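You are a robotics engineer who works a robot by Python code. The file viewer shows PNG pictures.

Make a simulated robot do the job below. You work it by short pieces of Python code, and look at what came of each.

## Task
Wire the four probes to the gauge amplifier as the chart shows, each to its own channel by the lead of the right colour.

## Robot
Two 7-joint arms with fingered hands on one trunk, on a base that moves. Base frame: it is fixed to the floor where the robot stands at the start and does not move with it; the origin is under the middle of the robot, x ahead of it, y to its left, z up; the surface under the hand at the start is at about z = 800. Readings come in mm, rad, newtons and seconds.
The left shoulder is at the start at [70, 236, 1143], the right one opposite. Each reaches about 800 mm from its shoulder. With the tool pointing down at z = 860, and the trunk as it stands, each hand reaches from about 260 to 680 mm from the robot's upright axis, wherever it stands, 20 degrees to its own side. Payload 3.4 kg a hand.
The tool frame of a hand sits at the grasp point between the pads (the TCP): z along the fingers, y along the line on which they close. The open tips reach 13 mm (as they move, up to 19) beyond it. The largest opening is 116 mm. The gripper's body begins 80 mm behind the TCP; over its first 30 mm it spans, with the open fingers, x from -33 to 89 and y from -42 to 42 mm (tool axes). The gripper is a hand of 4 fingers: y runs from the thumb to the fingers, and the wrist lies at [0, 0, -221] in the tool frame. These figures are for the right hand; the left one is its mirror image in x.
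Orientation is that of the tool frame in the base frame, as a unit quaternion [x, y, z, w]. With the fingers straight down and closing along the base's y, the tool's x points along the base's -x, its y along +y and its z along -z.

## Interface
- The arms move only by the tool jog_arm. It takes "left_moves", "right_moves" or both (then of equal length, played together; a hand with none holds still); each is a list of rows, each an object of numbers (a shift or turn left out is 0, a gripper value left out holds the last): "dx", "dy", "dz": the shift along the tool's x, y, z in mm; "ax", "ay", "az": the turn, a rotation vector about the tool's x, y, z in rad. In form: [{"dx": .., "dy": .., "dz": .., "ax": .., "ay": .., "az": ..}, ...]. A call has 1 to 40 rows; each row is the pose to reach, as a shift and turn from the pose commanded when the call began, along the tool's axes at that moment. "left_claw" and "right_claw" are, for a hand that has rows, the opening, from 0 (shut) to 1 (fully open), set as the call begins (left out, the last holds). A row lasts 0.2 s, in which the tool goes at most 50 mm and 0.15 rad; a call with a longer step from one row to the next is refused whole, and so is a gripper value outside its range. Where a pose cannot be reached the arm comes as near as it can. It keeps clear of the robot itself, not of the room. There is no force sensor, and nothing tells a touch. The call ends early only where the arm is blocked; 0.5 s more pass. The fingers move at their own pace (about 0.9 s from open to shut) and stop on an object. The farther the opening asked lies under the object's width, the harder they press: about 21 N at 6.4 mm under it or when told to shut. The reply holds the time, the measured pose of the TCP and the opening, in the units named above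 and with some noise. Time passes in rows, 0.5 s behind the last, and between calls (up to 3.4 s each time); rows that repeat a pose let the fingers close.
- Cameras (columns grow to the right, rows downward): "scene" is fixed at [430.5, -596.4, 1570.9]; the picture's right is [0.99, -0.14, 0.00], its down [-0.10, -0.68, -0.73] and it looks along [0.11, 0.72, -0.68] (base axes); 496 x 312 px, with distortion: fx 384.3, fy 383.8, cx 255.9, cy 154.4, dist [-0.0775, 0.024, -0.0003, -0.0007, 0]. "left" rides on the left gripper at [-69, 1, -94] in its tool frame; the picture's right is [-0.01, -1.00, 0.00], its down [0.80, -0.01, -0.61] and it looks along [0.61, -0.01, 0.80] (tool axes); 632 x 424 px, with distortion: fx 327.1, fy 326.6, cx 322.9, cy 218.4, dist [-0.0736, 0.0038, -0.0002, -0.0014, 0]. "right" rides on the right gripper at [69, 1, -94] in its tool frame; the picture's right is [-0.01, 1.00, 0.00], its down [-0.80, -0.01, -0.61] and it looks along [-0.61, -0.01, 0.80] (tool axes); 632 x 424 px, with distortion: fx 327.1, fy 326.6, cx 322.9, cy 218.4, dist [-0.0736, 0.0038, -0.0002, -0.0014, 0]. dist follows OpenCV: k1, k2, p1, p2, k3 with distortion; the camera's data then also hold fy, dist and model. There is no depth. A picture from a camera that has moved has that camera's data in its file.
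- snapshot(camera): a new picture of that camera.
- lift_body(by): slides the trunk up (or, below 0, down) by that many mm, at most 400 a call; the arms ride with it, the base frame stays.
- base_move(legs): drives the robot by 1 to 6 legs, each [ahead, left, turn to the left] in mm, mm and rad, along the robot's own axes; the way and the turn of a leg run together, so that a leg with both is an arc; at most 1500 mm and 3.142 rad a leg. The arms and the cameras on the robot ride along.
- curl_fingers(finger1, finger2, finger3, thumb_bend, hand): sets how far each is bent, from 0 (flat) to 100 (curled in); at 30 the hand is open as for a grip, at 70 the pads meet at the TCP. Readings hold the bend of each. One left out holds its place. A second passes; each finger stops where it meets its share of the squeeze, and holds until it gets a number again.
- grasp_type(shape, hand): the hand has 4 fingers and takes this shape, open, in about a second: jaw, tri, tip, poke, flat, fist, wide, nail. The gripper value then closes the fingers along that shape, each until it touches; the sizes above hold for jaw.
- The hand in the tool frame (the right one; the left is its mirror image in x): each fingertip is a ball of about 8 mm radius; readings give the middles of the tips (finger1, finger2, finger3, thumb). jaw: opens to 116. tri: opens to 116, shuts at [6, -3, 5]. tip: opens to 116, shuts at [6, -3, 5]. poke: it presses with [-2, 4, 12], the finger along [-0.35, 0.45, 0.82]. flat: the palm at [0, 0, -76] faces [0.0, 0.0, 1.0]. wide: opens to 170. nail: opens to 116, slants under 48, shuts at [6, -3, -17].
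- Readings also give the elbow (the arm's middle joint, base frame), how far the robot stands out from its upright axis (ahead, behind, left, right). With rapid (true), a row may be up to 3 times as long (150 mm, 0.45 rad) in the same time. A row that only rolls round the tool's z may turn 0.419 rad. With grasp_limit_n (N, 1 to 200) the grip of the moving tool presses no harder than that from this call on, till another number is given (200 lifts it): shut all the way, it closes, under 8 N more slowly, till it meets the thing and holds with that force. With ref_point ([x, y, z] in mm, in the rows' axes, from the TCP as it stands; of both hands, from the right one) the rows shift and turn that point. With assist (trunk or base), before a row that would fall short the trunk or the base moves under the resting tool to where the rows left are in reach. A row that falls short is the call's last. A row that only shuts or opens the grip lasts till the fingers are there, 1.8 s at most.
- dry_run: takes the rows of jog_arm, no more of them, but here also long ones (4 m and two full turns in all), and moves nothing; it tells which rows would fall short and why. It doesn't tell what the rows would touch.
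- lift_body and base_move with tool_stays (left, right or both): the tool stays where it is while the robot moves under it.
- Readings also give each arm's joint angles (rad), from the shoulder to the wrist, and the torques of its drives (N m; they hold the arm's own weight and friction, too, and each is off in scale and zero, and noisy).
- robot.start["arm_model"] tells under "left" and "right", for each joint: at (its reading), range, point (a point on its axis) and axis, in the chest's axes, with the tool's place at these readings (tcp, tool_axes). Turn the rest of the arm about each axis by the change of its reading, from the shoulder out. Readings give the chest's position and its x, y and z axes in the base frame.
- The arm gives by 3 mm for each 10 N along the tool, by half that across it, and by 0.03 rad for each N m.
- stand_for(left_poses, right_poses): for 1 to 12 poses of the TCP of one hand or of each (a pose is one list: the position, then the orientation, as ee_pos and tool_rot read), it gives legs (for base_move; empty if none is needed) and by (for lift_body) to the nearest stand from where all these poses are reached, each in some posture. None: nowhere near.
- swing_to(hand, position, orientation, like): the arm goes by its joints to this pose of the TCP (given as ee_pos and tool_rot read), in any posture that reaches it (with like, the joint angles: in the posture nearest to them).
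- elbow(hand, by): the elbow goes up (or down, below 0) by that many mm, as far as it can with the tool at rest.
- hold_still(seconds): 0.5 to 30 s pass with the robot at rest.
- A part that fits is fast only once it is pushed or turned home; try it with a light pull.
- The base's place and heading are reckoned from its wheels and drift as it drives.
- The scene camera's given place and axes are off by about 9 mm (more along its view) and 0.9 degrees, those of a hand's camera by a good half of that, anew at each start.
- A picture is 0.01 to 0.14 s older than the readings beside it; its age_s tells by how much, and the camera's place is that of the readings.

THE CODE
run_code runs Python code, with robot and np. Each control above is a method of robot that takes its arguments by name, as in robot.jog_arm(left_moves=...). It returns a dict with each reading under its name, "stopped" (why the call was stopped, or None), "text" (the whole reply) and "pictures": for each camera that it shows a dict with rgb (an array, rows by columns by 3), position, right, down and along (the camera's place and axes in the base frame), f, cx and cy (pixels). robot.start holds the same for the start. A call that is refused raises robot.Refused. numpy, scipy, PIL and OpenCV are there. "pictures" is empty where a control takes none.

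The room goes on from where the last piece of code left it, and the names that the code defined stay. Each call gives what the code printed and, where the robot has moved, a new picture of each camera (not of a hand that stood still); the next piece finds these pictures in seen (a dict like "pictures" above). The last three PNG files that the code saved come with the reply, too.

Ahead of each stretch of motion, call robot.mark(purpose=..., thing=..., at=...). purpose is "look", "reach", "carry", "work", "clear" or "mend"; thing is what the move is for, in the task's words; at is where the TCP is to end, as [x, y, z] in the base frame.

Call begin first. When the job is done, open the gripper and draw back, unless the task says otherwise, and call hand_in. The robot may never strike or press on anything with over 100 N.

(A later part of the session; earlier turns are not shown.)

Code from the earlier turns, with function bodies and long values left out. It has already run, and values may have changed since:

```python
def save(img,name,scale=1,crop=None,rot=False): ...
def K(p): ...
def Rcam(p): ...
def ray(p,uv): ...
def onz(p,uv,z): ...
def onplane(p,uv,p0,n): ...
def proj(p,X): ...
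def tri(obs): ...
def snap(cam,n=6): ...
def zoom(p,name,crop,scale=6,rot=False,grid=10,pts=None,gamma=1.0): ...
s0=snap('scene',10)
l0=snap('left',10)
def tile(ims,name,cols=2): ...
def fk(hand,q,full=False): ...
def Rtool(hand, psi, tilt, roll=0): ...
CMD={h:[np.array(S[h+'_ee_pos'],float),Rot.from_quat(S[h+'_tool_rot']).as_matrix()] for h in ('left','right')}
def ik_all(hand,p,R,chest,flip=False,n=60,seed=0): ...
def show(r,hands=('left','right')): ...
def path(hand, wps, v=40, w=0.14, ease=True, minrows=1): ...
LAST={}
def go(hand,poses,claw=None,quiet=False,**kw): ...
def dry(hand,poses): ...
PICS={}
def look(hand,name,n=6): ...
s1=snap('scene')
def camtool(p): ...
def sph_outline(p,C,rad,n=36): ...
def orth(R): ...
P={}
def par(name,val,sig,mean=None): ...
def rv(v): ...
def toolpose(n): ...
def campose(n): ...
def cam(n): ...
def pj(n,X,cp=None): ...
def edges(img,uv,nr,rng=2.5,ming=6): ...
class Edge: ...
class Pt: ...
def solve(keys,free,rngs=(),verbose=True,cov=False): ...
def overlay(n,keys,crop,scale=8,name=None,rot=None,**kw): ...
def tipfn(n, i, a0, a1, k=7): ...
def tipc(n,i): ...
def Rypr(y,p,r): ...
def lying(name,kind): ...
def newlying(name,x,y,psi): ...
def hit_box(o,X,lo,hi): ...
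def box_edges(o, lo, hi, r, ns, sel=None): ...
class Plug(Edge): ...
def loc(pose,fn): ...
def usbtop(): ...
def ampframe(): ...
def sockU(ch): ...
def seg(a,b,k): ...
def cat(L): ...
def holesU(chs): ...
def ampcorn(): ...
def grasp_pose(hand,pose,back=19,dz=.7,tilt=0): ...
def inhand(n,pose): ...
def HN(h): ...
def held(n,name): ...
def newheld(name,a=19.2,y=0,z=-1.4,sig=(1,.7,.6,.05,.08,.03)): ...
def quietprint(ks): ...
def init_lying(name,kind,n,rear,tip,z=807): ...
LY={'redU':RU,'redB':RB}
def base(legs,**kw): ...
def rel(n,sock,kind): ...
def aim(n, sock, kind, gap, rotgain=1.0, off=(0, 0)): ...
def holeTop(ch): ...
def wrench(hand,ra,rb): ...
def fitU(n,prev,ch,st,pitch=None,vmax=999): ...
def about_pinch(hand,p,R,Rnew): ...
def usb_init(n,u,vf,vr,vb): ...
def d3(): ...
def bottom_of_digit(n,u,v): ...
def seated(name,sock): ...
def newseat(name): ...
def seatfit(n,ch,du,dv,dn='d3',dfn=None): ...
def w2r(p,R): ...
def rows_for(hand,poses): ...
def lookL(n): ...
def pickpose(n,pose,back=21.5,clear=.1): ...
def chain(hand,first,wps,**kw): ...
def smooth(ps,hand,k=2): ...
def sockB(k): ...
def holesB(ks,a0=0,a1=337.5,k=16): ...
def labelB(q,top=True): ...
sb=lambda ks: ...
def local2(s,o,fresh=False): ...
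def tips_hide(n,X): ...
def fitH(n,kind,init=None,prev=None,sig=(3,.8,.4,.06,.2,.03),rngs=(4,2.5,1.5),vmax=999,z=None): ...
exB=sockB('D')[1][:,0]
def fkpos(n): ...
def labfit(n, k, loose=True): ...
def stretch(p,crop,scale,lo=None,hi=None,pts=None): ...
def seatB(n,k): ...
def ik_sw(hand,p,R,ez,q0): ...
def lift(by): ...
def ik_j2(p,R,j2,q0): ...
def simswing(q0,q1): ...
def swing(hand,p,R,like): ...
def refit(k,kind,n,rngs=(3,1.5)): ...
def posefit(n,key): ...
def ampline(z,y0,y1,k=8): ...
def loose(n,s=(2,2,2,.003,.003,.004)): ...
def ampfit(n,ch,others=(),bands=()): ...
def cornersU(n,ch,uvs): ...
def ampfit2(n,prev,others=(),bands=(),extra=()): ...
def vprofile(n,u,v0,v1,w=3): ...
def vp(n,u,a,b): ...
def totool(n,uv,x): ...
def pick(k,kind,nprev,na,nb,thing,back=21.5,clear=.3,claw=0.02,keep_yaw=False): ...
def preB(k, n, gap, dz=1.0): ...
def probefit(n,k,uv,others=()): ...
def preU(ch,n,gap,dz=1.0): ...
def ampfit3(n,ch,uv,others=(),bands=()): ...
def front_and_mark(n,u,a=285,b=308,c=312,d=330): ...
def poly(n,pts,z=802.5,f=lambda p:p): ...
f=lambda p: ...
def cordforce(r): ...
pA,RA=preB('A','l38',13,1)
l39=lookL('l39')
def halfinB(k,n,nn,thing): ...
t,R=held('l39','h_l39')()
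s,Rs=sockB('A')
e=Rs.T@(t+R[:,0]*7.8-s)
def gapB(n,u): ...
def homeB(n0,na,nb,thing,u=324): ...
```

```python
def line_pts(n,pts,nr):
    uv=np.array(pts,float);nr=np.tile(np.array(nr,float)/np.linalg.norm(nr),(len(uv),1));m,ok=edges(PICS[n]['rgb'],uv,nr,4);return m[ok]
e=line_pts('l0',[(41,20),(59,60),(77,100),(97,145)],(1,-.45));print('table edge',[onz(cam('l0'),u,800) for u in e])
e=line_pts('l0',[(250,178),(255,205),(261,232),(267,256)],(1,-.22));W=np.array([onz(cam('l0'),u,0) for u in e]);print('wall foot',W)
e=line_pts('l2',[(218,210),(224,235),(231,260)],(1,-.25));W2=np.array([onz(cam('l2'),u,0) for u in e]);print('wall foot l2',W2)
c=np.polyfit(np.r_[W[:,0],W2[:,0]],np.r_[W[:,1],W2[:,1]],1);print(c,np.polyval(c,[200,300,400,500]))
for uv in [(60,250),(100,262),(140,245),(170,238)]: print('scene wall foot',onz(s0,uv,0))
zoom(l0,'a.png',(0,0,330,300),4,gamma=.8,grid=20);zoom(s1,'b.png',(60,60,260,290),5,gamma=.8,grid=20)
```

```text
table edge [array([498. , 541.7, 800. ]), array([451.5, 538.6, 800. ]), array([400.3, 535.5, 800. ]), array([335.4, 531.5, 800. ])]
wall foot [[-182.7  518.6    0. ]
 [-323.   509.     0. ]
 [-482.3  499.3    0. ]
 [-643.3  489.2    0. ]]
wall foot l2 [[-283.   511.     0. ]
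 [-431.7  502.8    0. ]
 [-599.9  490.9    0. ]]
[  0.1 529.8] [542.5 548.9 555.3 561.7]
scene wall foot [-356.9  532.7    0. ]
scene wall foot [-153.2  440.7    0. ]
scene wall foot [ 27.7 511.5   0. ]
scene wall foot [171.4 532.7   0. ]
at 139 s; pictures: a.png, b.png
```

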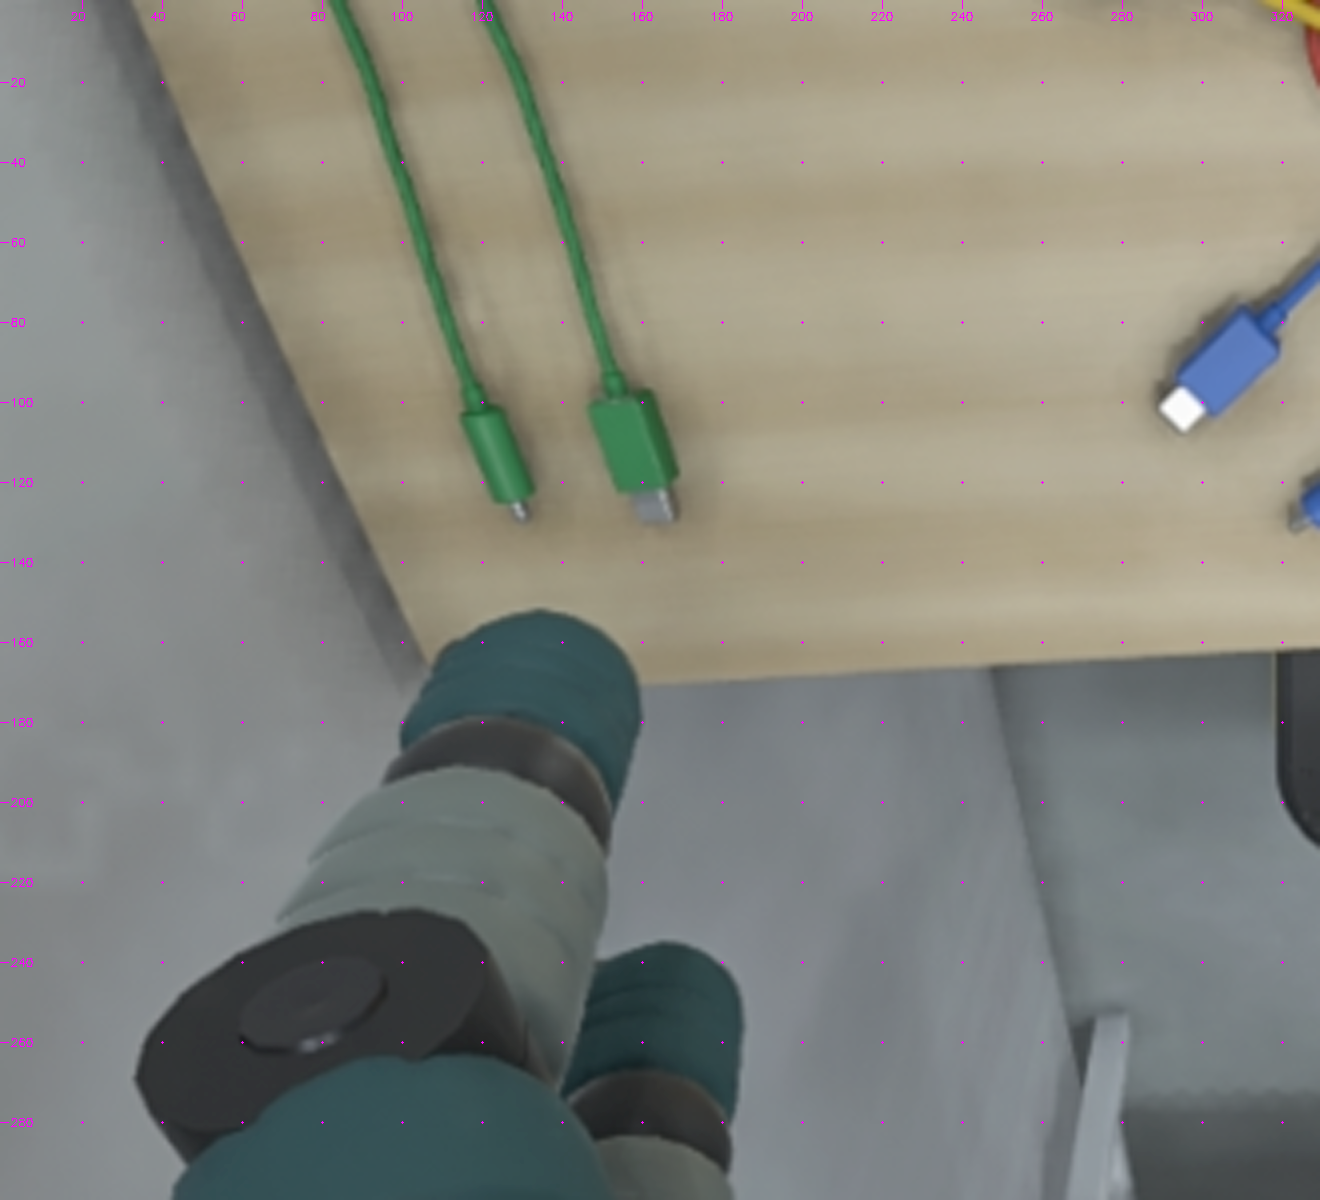

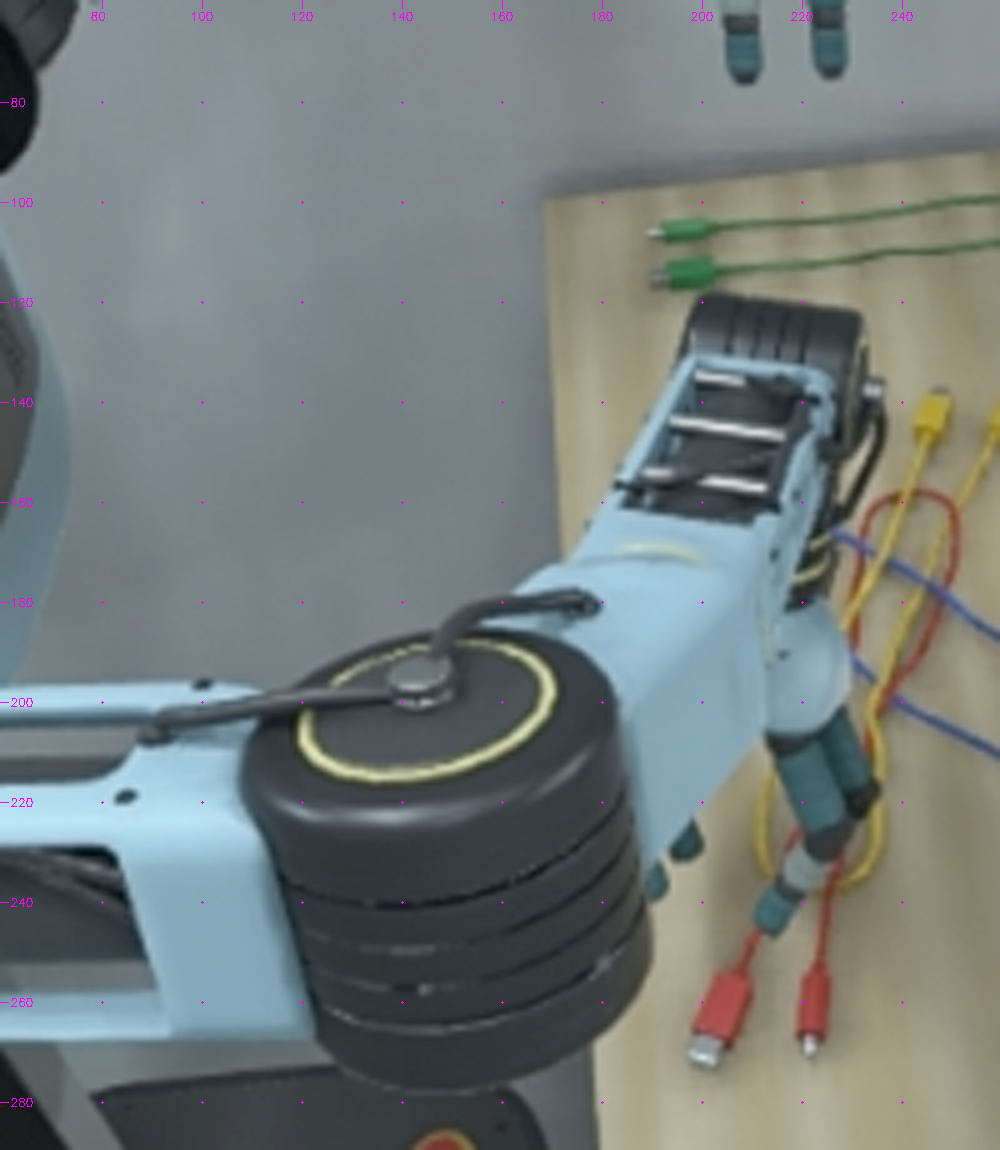

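```python
pg,Rg=w2r(*grasp_pose('left',LY['grnB'],back=21.5,dz=0));print(pg)
p,R=CMD['left'];pC,RC=preB('C','l39',12,1)
wp=[([552,352,912],Rtool('left',-20,0)),([490,360,915],Rtool('left',-90,0)),([440,405,900],Rtool('left',-155,0)),(pg+[2,-14,62],Rtool('left',-174,0)),(pg+[0,0,46],Rg)]
d=dry('left',[(p+[-5,0,24],R)]+wp+[(pg,Rg),([425,420,880],Rtool('left',200,0)),([470,330,905],Rtool('left',270,0)),(pC,RC),(pC+exB*30,RC)])
if 'every row' in d['text']:
    robot.mark(purpose='clear',thing='red lead, round plug',at=(p+[-5,0,26]).tolist())
    r=go('left',[(p+exB*2,R),(p+exB*2,R),(p+[1,0,7],R),(p+[-5,0,24],R)],claw=0.2,quiet=True)
    l43=lookL('l43')
    robot.mark(purpose='reach',thing='green lead, round plug',at=pg.tolist())
    ps=smooth(path('left',wp,v=34,w=.148),'left');print(len(ps))
    r=go('left',ps)
    l44=lookL('l44');Plug('grnBl44','l44','bar',LY['grnB'])
    overlay('l44',['grnBl44'],(200,80,460,290),5,'a.png');zoom(l43,'b.png',(0,0,632,424),2.3,rot=True,grid=0)
```

```text
[410.2 470.5 813.2]
every row is in reach
left fingertips at the last pose, as now bent (base frame): [[585.0, 226.0, 858.0], [623.0, 225.0, 859.0], [621.0, 249.0, 859.0], [584.0, 242.0, 858.0]]
24
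t 145.2 stopped None
left pos [411.  470.3 859.9] err [ 0.8 -0.2  0.7] rot err deg [-0.1  0.1 -0.1] w 25.3 bend [62.0, 62.0, 62.0, 61.0]
   tips [[-19.0, 19.9, 3.9], [18.7, 20.1, 4.0], [19.4, -19.9, 3.6], [-19.0, -19.9, 4.0]] 
   q [0.518, 1.557, -1.002, 1.192, -1.395, 1.119, -1.913] elbow [169.2, 332.3, 1207.7] tq [5.16, 11.62, 4.59, 0.12, 0.09, -0.14, 0.11]
chest [74.5, -175.2, 1227.4] base [73.1, -178.6, 0.002] out [445.0, 263.0, 706.0, 508.0]
at 145 s; pictures: scene, left, a.png, b.png
```

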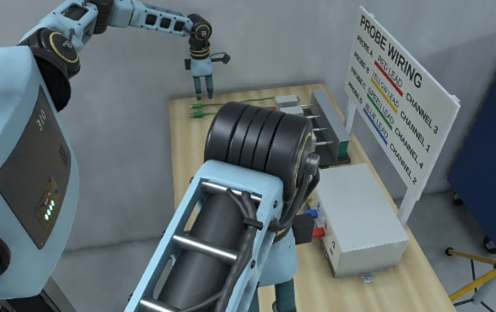

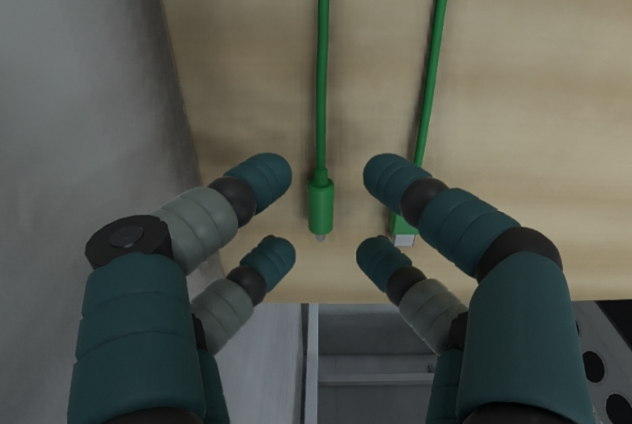

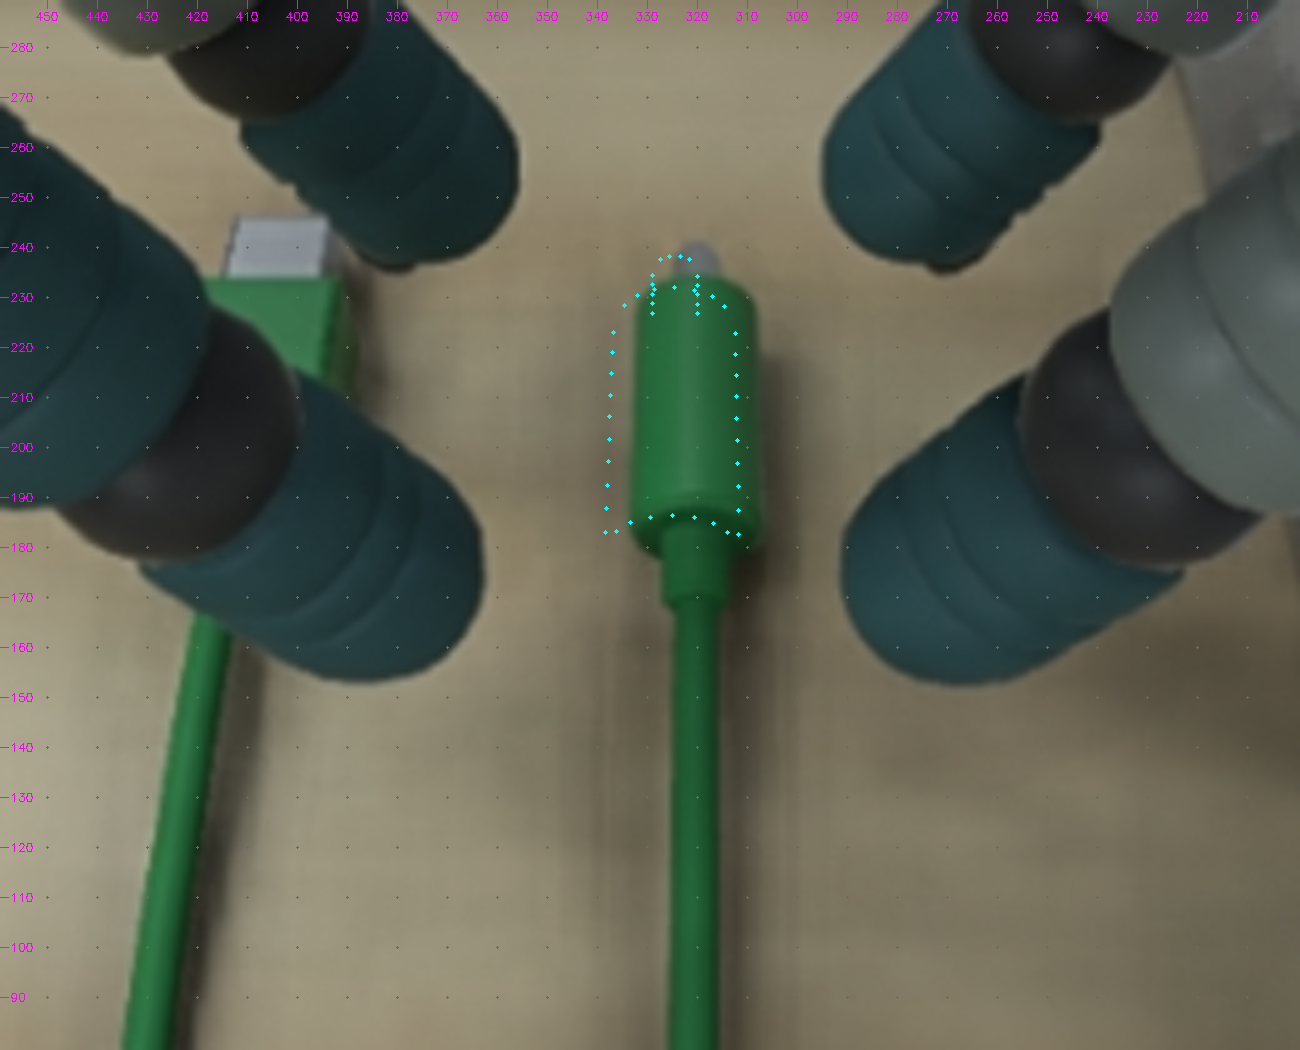

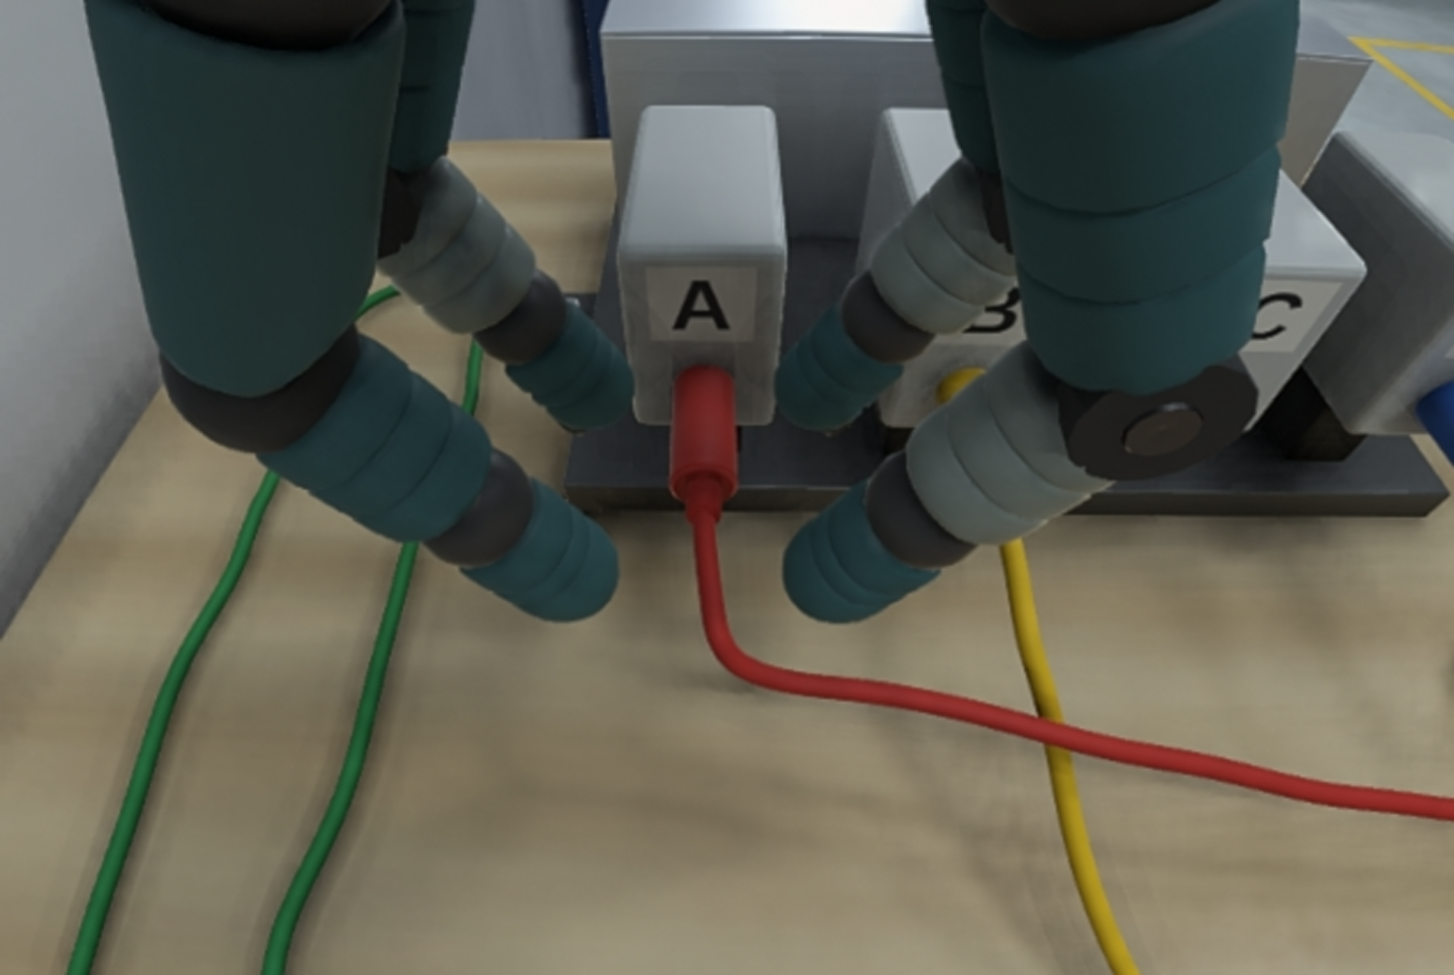

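```python
import inspect
refit('grnB','bar','l44',rngs=(6,3,1.5))
print(LY['grnB']())
overlay('l44',['grnBl44'],(250,130,400,320),6,'a.png',gamma=.7)
zoom(PICS['l44'],'b.png',(0,0,632,424),2,rot=True,grid=50,gamma=.8)
print(CMD['left'])
```

```text
{'grnBl44': (56, 0.4)}
  grnB_l44 [366.372, 470.952, -3.075, -0.002, -0.016, -0.0] +- [0.596, 0.535, 0.005, 0.099, 0.006, 0.004]
  pose_l44 [0.001, -0.001, 0.057, 0.0, -0.002, 0.0] +- [0.5, 0.5, 0.386, 0.002, 0.002, 0.002]
(array([ 43. ,  -2.7, -52.8]), array([ 0. , -0.9, -0.1]))
(array([366.4, 471. , 806.9]), array([[-1. ,  0.1,  0. ],
       [-0.1, -1. ,  0. ],
       [ 0. , -0. ,  1. ]]))
[array([410.2, 470.5, 859.2]), array([[-1. , -0.1, -0. ],
       [-0.1,  1. ,  0. ],
       [ 0. ,  0. , -1. ]])]
at 145 s; pictures: a.png, b.png
```

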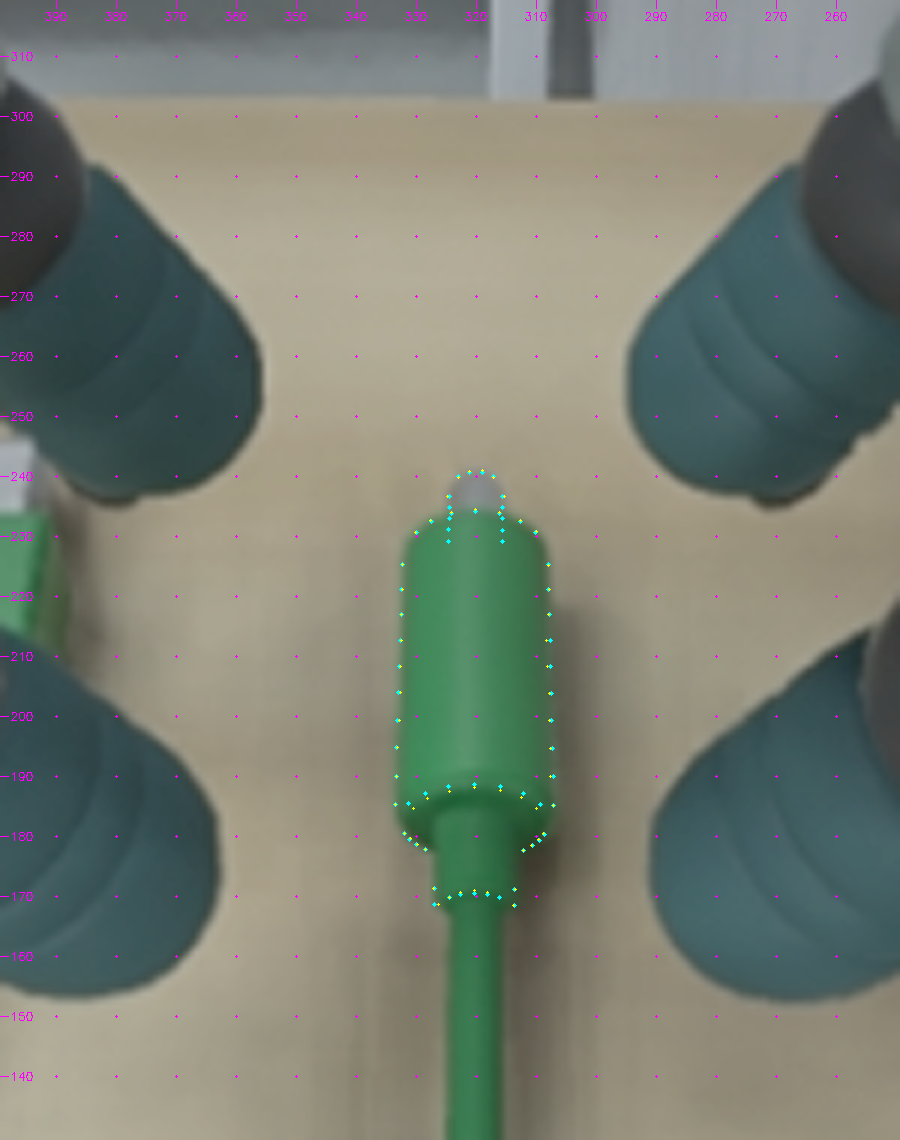

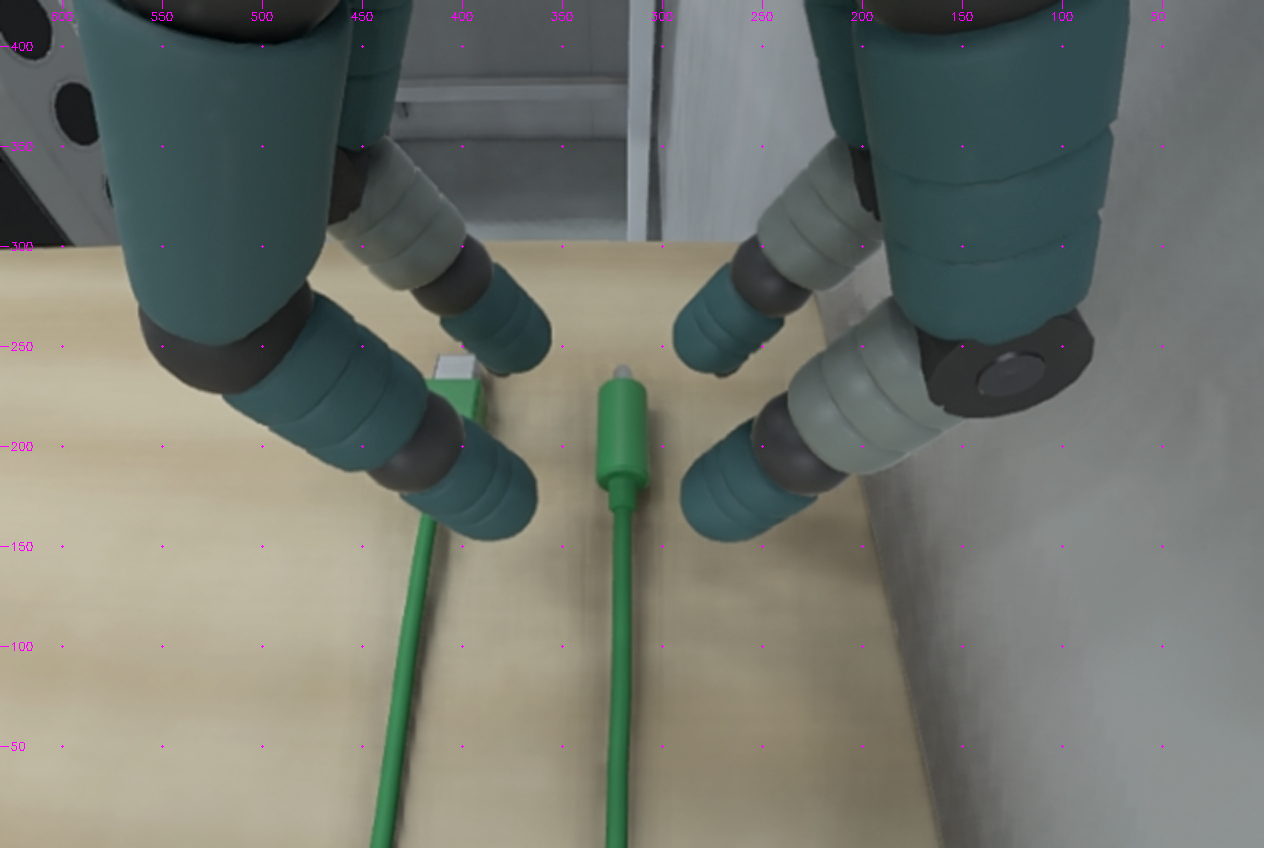

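```python
pg,Rg=pick('grnB','bar','l44','l45','l46','green lead, round plug',back=21.5,clear=.6)
print(P.get('h_l46'))
```

```text
[407.5 473.  812.7] 46.54254059963034
t 146.8 stopped None
left pos [405.9 473.3 814.1] err [-1.6  0.3  1.4] rot err deg [ 0.   0.1 -0.1] w 25.4 bend [63.0, 63.0, 63.0, 61.0]
   tips [[-19.2, 18.6, 4.3], [18.9, 19.2, 4.3], [19.4, -19.1, 4.5], [-19.0, -18.9, 4.2]] 
   q [0.482, 1.452, -1.026, 1.073, -1.396, 1.045, -1.962] elbow [180.6, 329.3, 1183.5] tq [5.33, 10.72, 3.7, -0.49, -0.06, -0.18, 0.13]
chest [72.7, -174.7, 1227.3] base [73.1, -178.6, 0.002] out [445.0, 263.0, 709.0, 509.0]
{'grnBl45': (51, 0.36)}
  pose_l45 [0.337, 0.095, -0.852, 0.0, -0.001, -0.0] +- [0.293, 0.064, 0.332, 0.002, 0.002, 0.002]
(array([38.5,  0.8, -6.2]), array([ 0. , -0.9,  0.1]))
t 148.0 stopped None
left pos [405.8 473.5 814.4] err [-1.7  0.5  1.7] rot err deg [ 0.   0.1 -0.1] w 11.8 bend [72.0, 68.0, 68.0, 67.0]
   tips [[-18.7, 6.7, 1.2], [18.6, 11.4, 2.4], [18.5, -11.9, 3.5], [-18.8, -8.1, 1.9]] 
   q [0.483, 1.452, -1.026, 1.073, -1.401, 1.047, -1.96] elbow [180.6, 329.3, 1183.5] tq [5.4, 10.49, 3.59, 0.21, 0.12, 0.0, 0.09]
chest [72.8, -174.6, 1227.3] base [73.1, -178.6, 0.002] out [445.0, 263.0, 702.0, 509.0]
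{'h_l46': (39, 0.49)}
  h_l46 [19.305, -0.651, -1.478, -0.012, -0.018, -0.0] +- [0.304, 0.068, 0.324, 0.004, 0.006, 0.03]
[19.3 -0.7 -1.5 -0.  -0.  -0. ]
at 148 s; pictures: scene, left, a.png
```

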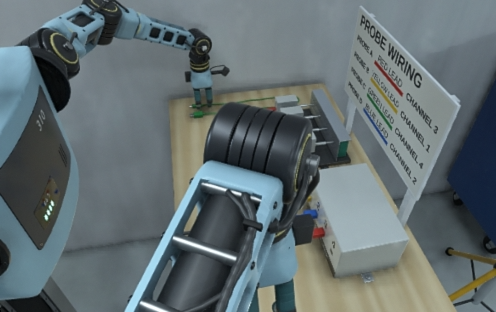

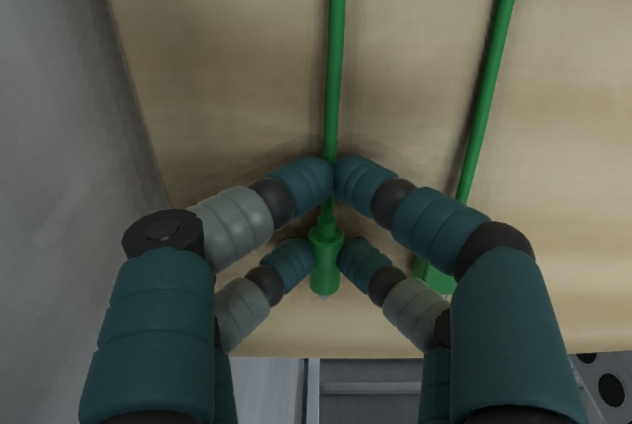

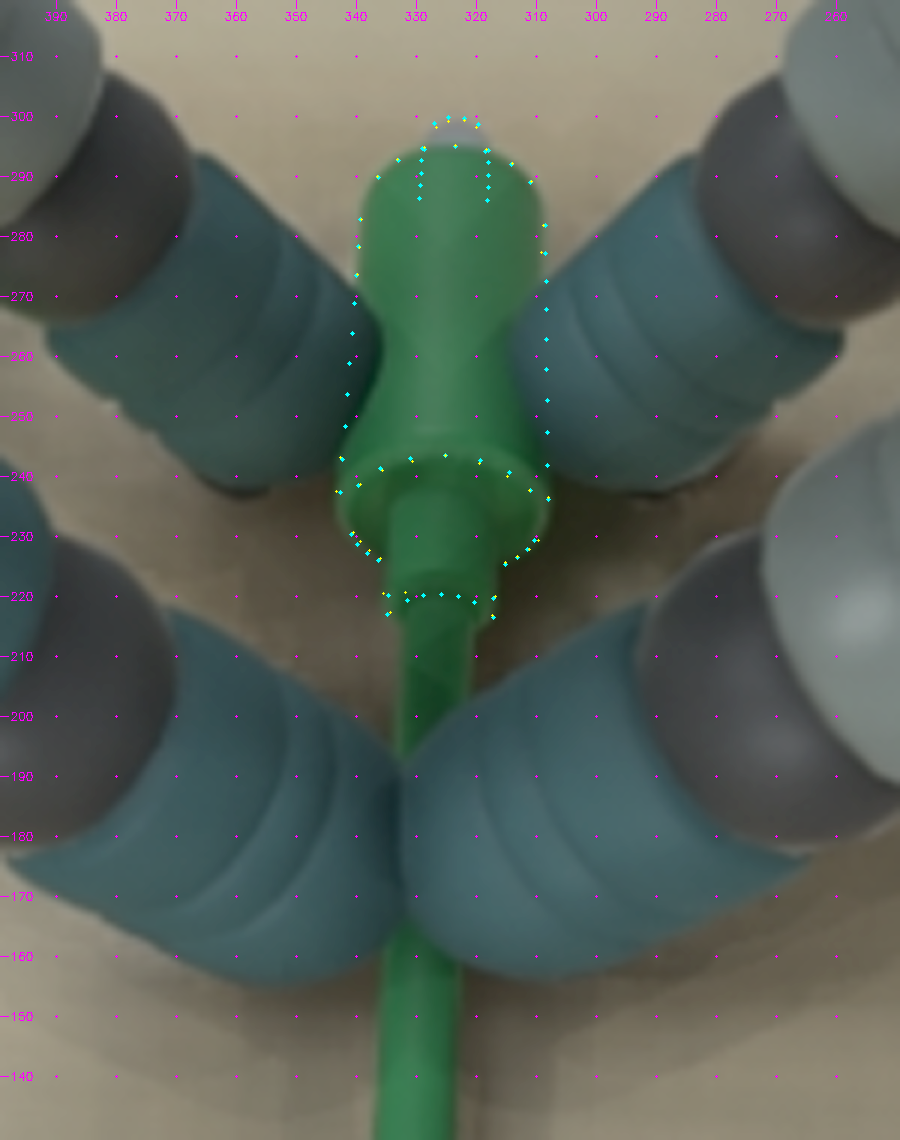

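```python
for k in P:
    if k.startswith('h_'):
        r=PICS[k[2:]]['r'] if k[2:] in PICS else None
        print(k,np.round(P[k][:3],1),np.round(np.degrees(P[k][3:]),1), None if r is None else (round(r['left_opening'],1) if 'left_opening' in r else ''))
print([k for k in LAST['r'].keys()])
```

```text
h_r4 [18.5  0.  -1.6] [-1.7 -1.2 -0.1] 
h_r5 [18.5 -0.  -1.3] [-1.3 -1.2  0.4] 
h_r6 [18.5 -0.2 -1.1] [-1.6 -2.  -0.2] 
h_r7 [18.  -0.2 -0.9] [-2.  -8.  -0.7] 
h_r8 [17.1  0.3 -0.8] [-1.3 -4.8 -0.1] 
h_r9 [14.   0.7 -0.8] [-1.4 -1.7 -0.7] 
h_l5 [23.  -0.8 -1.3] [-0.9  1.  -0. ] 
h_l6 [22.3 -0.8 -1.6] [-0.7  2.4  0. ] 
h_l7 [22.7 -0.7 -1.8] [-0.5  2.8  0. ] 
h_l8 [21.8 -0.8 -1.5] [-0.4 -0.8 -0. ] 
h_l9 [20.7 -0.7 -1.4] [-0.6  1.1  0. ] 
h_l10 [21.5 -0.7 -1.5] [-0.4  1.2  0. ] 
h_l14 [23.7 -0.6 -1.7] [ 0.2  0.3 -0.2] 
h_l15 [23.9 -0.7 -1.5] [0.3 1.9 0.4] 
h_l16 [23.8 -0.7 -1.4] [0.3 1.6 0.3] 
h_l17 [23.1 -0.7 -1.3] [-0.   2.5  0.9] 
h_l22 [20.1  0.4 -0.9] [-0.6  2.1  0.1] 
h_l23 [19.3  0.4 -0.8] [-0.9  2.5  0. ] 
h_l24 [18.   0.5 -0.2] [-0.3  3.3  0. ] 
h_l29 [23.5 -0.4 -2.2] [-0.6 -1.   0.4] 
h_l30 [24.  -0.4 -2.1] [-0.3 -0.4  0.5] 
h_l31 [23.2 -0.5 -2.2] [ 0.  -0.2  0.4] 
h_l36 [21.6 -1.3 -1.5] [-0.8 -1.4 -0. ] 
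h_l38 [21.1 -0.8 -1.3] [-0.2  2.1  0.1] 
h_l39 [21.  -0.7 -1.2] [-0.1  2.7  0. ] 
h_l40 [19.8 -0.7 -0.8] [-0.6  1.8  0. ] 
h_l46 [19.3 -0.7 -1.5] [-0.7 -1.  -0. ] 
['stopped', 'text', 'time_s', 'left_ee_pos', 'left_tool_rot', 'left_gripper_width', 'left_shape', 'left_bend', 'left_fingertips', 'left_joint angles', 'left_joint torques', 'left_elbow', 'right_ee_pos', 'right_tool_rot', 'right_gripper_width', 'right_shape', 'right_bend', 'right_fingertips', 'right_joint angles', 'right_joint torques', 'right_elbow', "left joints allow a turn about the tool's z of", 'trunk travel left (down, up)', 'robot x, y, heading', 'stands out', 'chest position', 'chest axes', 'pictures']
at 148 s; pictures: none, as the robot has not moved
```

```python
pC,RC=preB('C','l46',12,1);print(pC)
W=lambda p,psi:w2r(np.array(p,float),Rtool('left',psi,0))
wp=[W([425,425,880],200),W([470,335,908],268),(pC+[-32,8,42],W([0,0,0],345)[1]),(pC+[-8,0,10],RC),(pC,RC)]
ps=smooth(chain('left',[(pg+[0,0,5],Rg),(pg+[0,0,16],Rg)],wp,v=26,w=.145),'left');print(len(ps))
for p,R in ps: print(np.round(p),end=' ')
d=dry('left',ps)
```

```text
[575.3 233.6 863.3]
28
[407. 473. 818.] [407. 473. 829.] [412. 462. 840.] [417. 448. 854.] [423. 434. 868.] [429. 420. 879.] [434. 409. 884.] [440. 398. 888.] [445. 388. 891.] [450. 378. 895.] [455. 367. 898.] [460. 357. 901.] [466. 347. 904.] [471. 337. 906.] [478. 327. 907.] [485. 317. 907.] [492. 308. 907.] [499. 299. 907.] [506. 289. 907.] [514. 280. 906.] [521. 271. 906.] [528. 261. 906.] [536. 252. 905.] [543. 245. 901.] [552. 239. 893.] [561. 236. 882.] [569. 234. 872.] [575. 234. 863.] every row is in reach
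left fingertips at the last pose, as now bent (base frame): [[556.0, 227.0, 862.0], [595.0, 223.0, 860.0], [593.0, 246.0, 860.0], [555.0, 240.0, 861.0]]
at 148 s; pictures: scene
```

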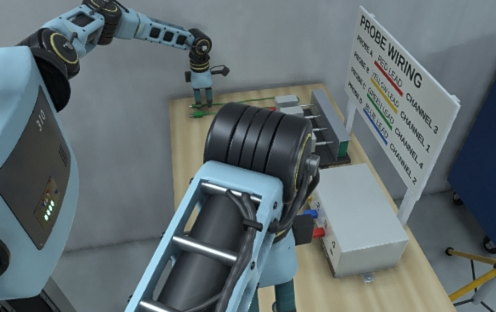

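```python
robot.mark(purpose='carry',thing='green lead, round plug to probe C',at=pC.tolist())
r=go('left',ps)
p=lookL('l47');fitH('l47','bar',prev='l46');rel('l47',sockB('C'),'bar')
Edge('hb_l47','l47',holesB('C',-20,200,12));Edge('lab_l47','l47',labelB('C'))
overlay('l47',['h_l47','hb_l47','lab_l47'],(250,200,400,390),6,'a.png',gamma=.7)
zoom(p,'b.png',(0,0,632,424),2,rot=True,grid=50,gamma=.8)
print(cordforce(p['r']))
```

```text
t 154.5 stopped None
left pos [574.8 233.9 863.5] err [-0.5  0.3  0.2] rot err deg [-0.   0.3  0.2] w 6.6 bend [71.0, 67.0, 68.0, 68.0]
   tips [[-19.3, 6.0, 1.7], [19.0, 12.8, 5.3], [19.0, -11.6, 4.7], [-18.7, -8.2, 3.4]] 
   q [0.815, 0.986, -0.906, 1.335, -1.944, 1.496, 1.88] elbow [279.3, 274.8, 1123.2] tq [10.73, 5.46, 5.33, 3.3, 0.14, -0.06, 0.14]
chest [73.2, -176.0, 1226.7] base [73.1, -178.6, 0.002] out [551.0, 263.0, 523.0, 510.0]
{'h_l47': (40, 0.46)}
  h_l47 [17.66, -0.776, -1.737, -0.038, -0.027, -0.0] +- [0.285, 0.076, 0.32, 0.004, 0.006, 0.03]
tip in socket axes [-15.11, -0.33, 0.99] shoulder [-22.91, -0.15, 0.92] yaw,pitch,roll [-1.3 -0.6 -0.1]
[-0.2 -0.1]
at 154 s; pictures: scene, left, a.png, b.png
```

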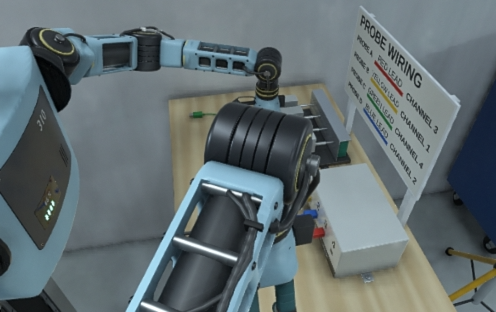

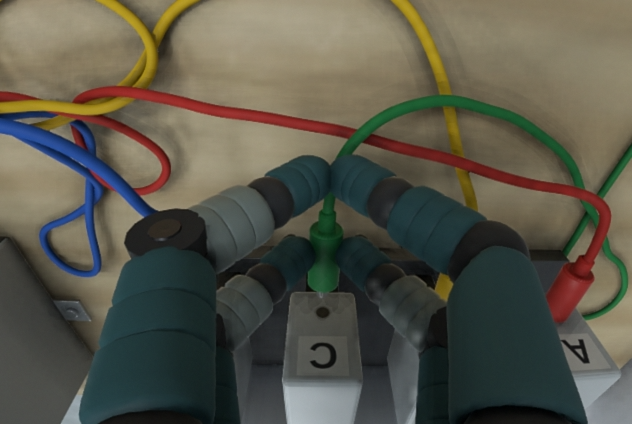

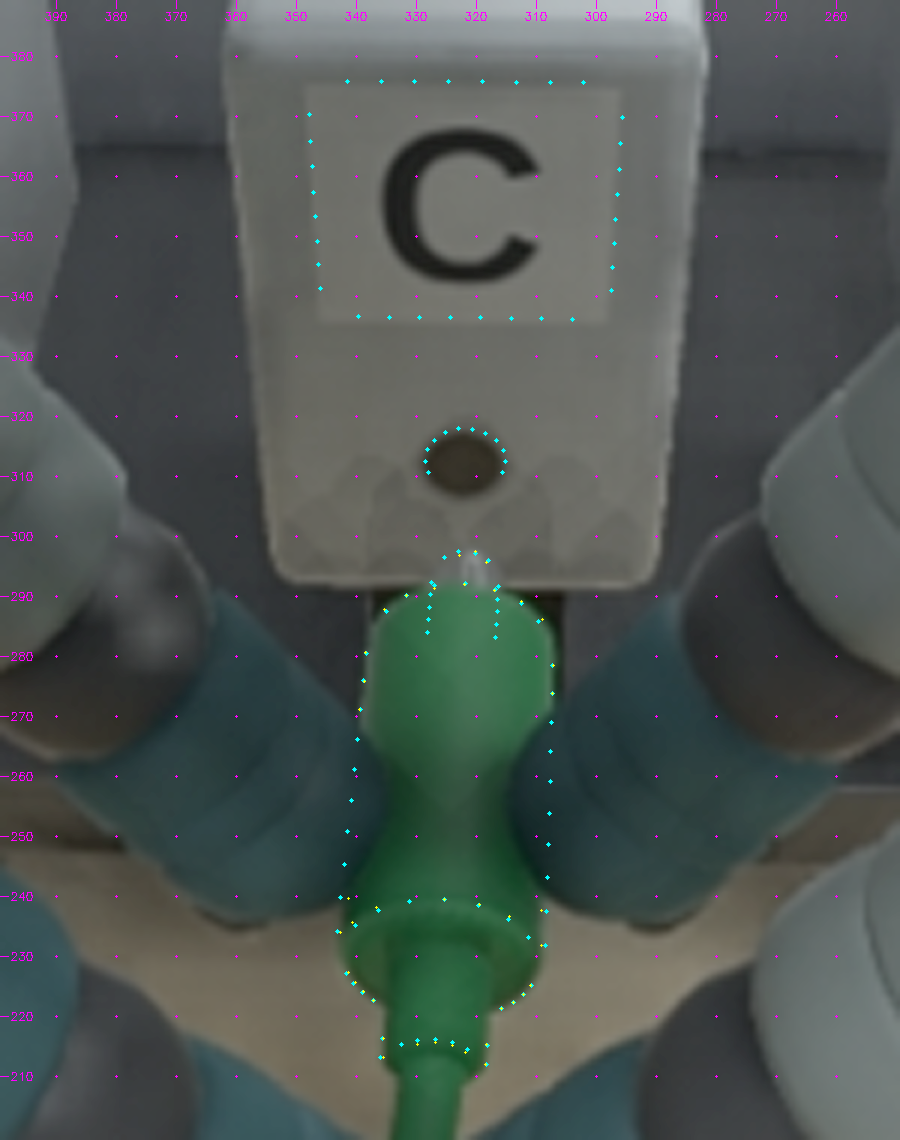

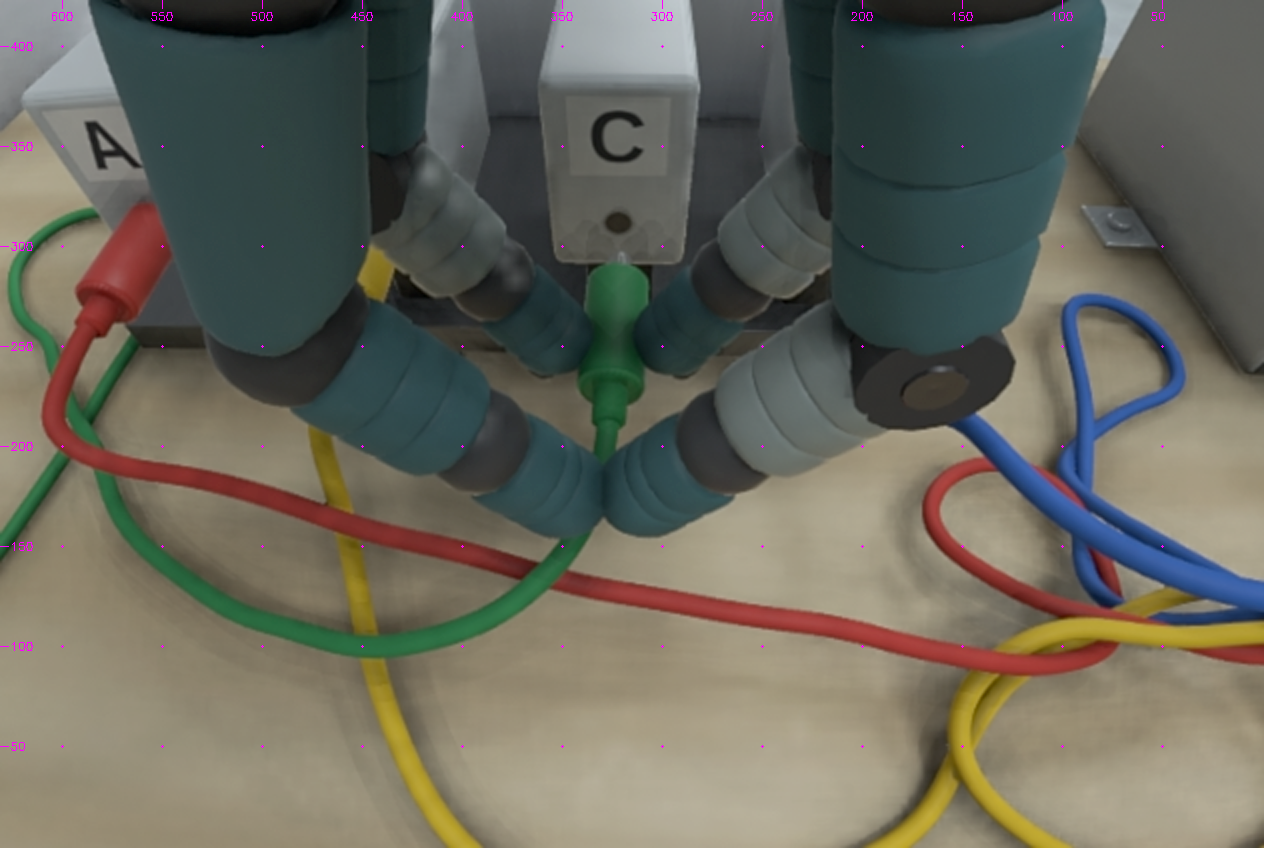

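```python
ks=probefit('l47','C',(321.9,312.2))
halfinB('C','l47','l48','green lead, round plug into probe C')
```

```text
{'hb_l47': (12, 0.07), 'lab_l47': (32, 0.12)}
  pose_l47 [0.256, -0.176, 0.248, 0.0, -0.0, 0.0] +- [0.429, 0.186, 0.275, 0.002, 0.002, 0.003]
tip in socket axes [-14.86, -0.52, 1.25] shoulder [-22.66, -0.35, 1.17] yaw,pitch,roll [-1.3 -0.6 -0.1]
t 156.5 stopped None
left pos [594.1 234.1 863.5] err [-0.  -0.8  0.5] rot err deg [-0.  -0.  -0.1] w 5.0 bend [71.0, 71.0, 71.0, 68.0]
   tips [[-19.0, 5.7, 2.9], [19.4, 7.1, 2.8], [18.4, -7.2, 3.3], [-17.9, -9.3, 3.5]] 
   q [0.869, 0.916, -0.915, 1.216, -1.969, 1.504, 1.84] elbow [292.5, 264.6, 1122.8] tq [11.81, 4.82, 4.56, 2.94, 0.09, -0.1, 0.09]
chest [72.8, -176.2, 1226.7] base [73.1, -178.6, 0.002] out [568.0, 263.0, 512.0, 510.0]
force [0.3 0.1 0.1]
{'lab_l48': (18, 0.13)}
  pose_l48 [-1.499, 1.437, -1.088, -0.0, 0.0, 0.001] +- [0.528, 0.141, 0.33, 0.002, 0.002, 0.002]
{'h_l48': (16, 0.71)}
  h_l48 [16.76, -0.179, -1.841, 0.037, -0.021, 0.002] +- [0.361, 0.205, 0.372, 0.017, 0.012, 0.03]
tip in socket axes [1.81, 2.87, -0.35] shoulder [-5.98, 2.41, -0.38] yaw,pitch,roll [ 3.4 -0.2  0.1]
at 157 s; pictures: scene, left, a.png
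```

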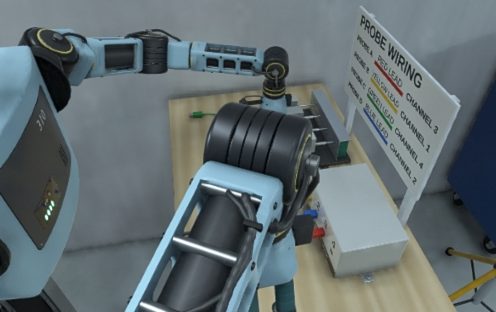

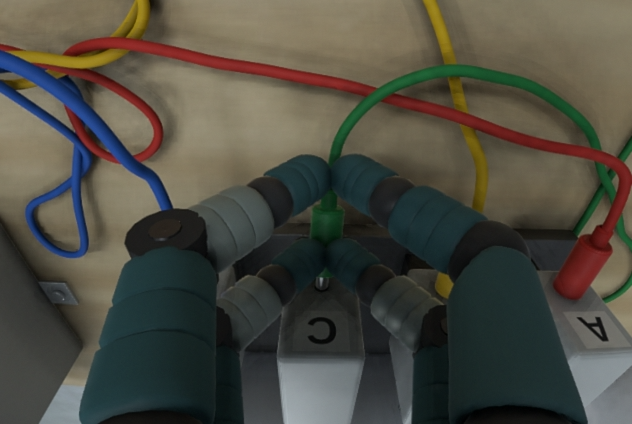

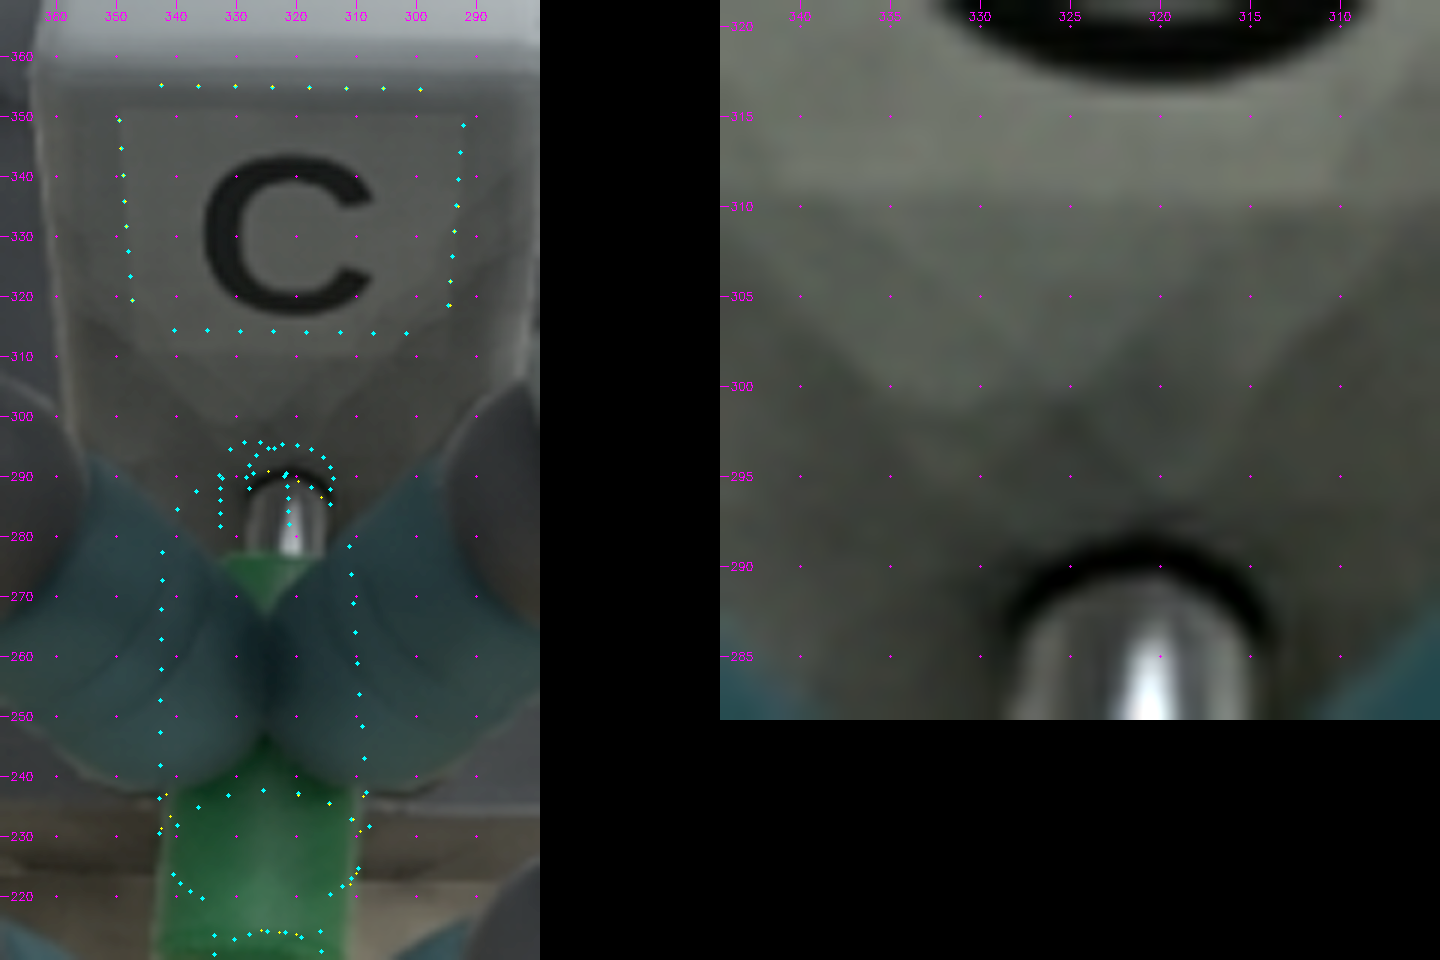

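```python
p=lookL('l49')
zoom(p,'a.png',(260,130,390,330),6,rot=True,gamma=.6)
zoom(PICS['l47'],'b.png',(260,130,390,330),6,rot=True,gamma=.6)
q=look('right','r_49');zoom(q,'c.png',(0,0,632,424),2,rot=True,grid=50,gamma=.8)
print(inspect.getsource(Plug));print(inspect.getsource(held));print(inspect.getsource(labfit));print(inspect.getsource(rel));print(P['bar'])
```

```text
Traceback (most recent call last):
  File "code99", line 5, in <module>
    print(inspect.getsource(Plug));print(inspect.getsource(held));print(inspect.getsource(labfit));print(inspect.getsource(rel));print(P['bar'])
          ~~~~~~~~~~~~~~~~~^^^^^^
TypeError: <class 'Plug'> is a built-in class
at 157 s; pictures: a.png, b.png, c.png
```

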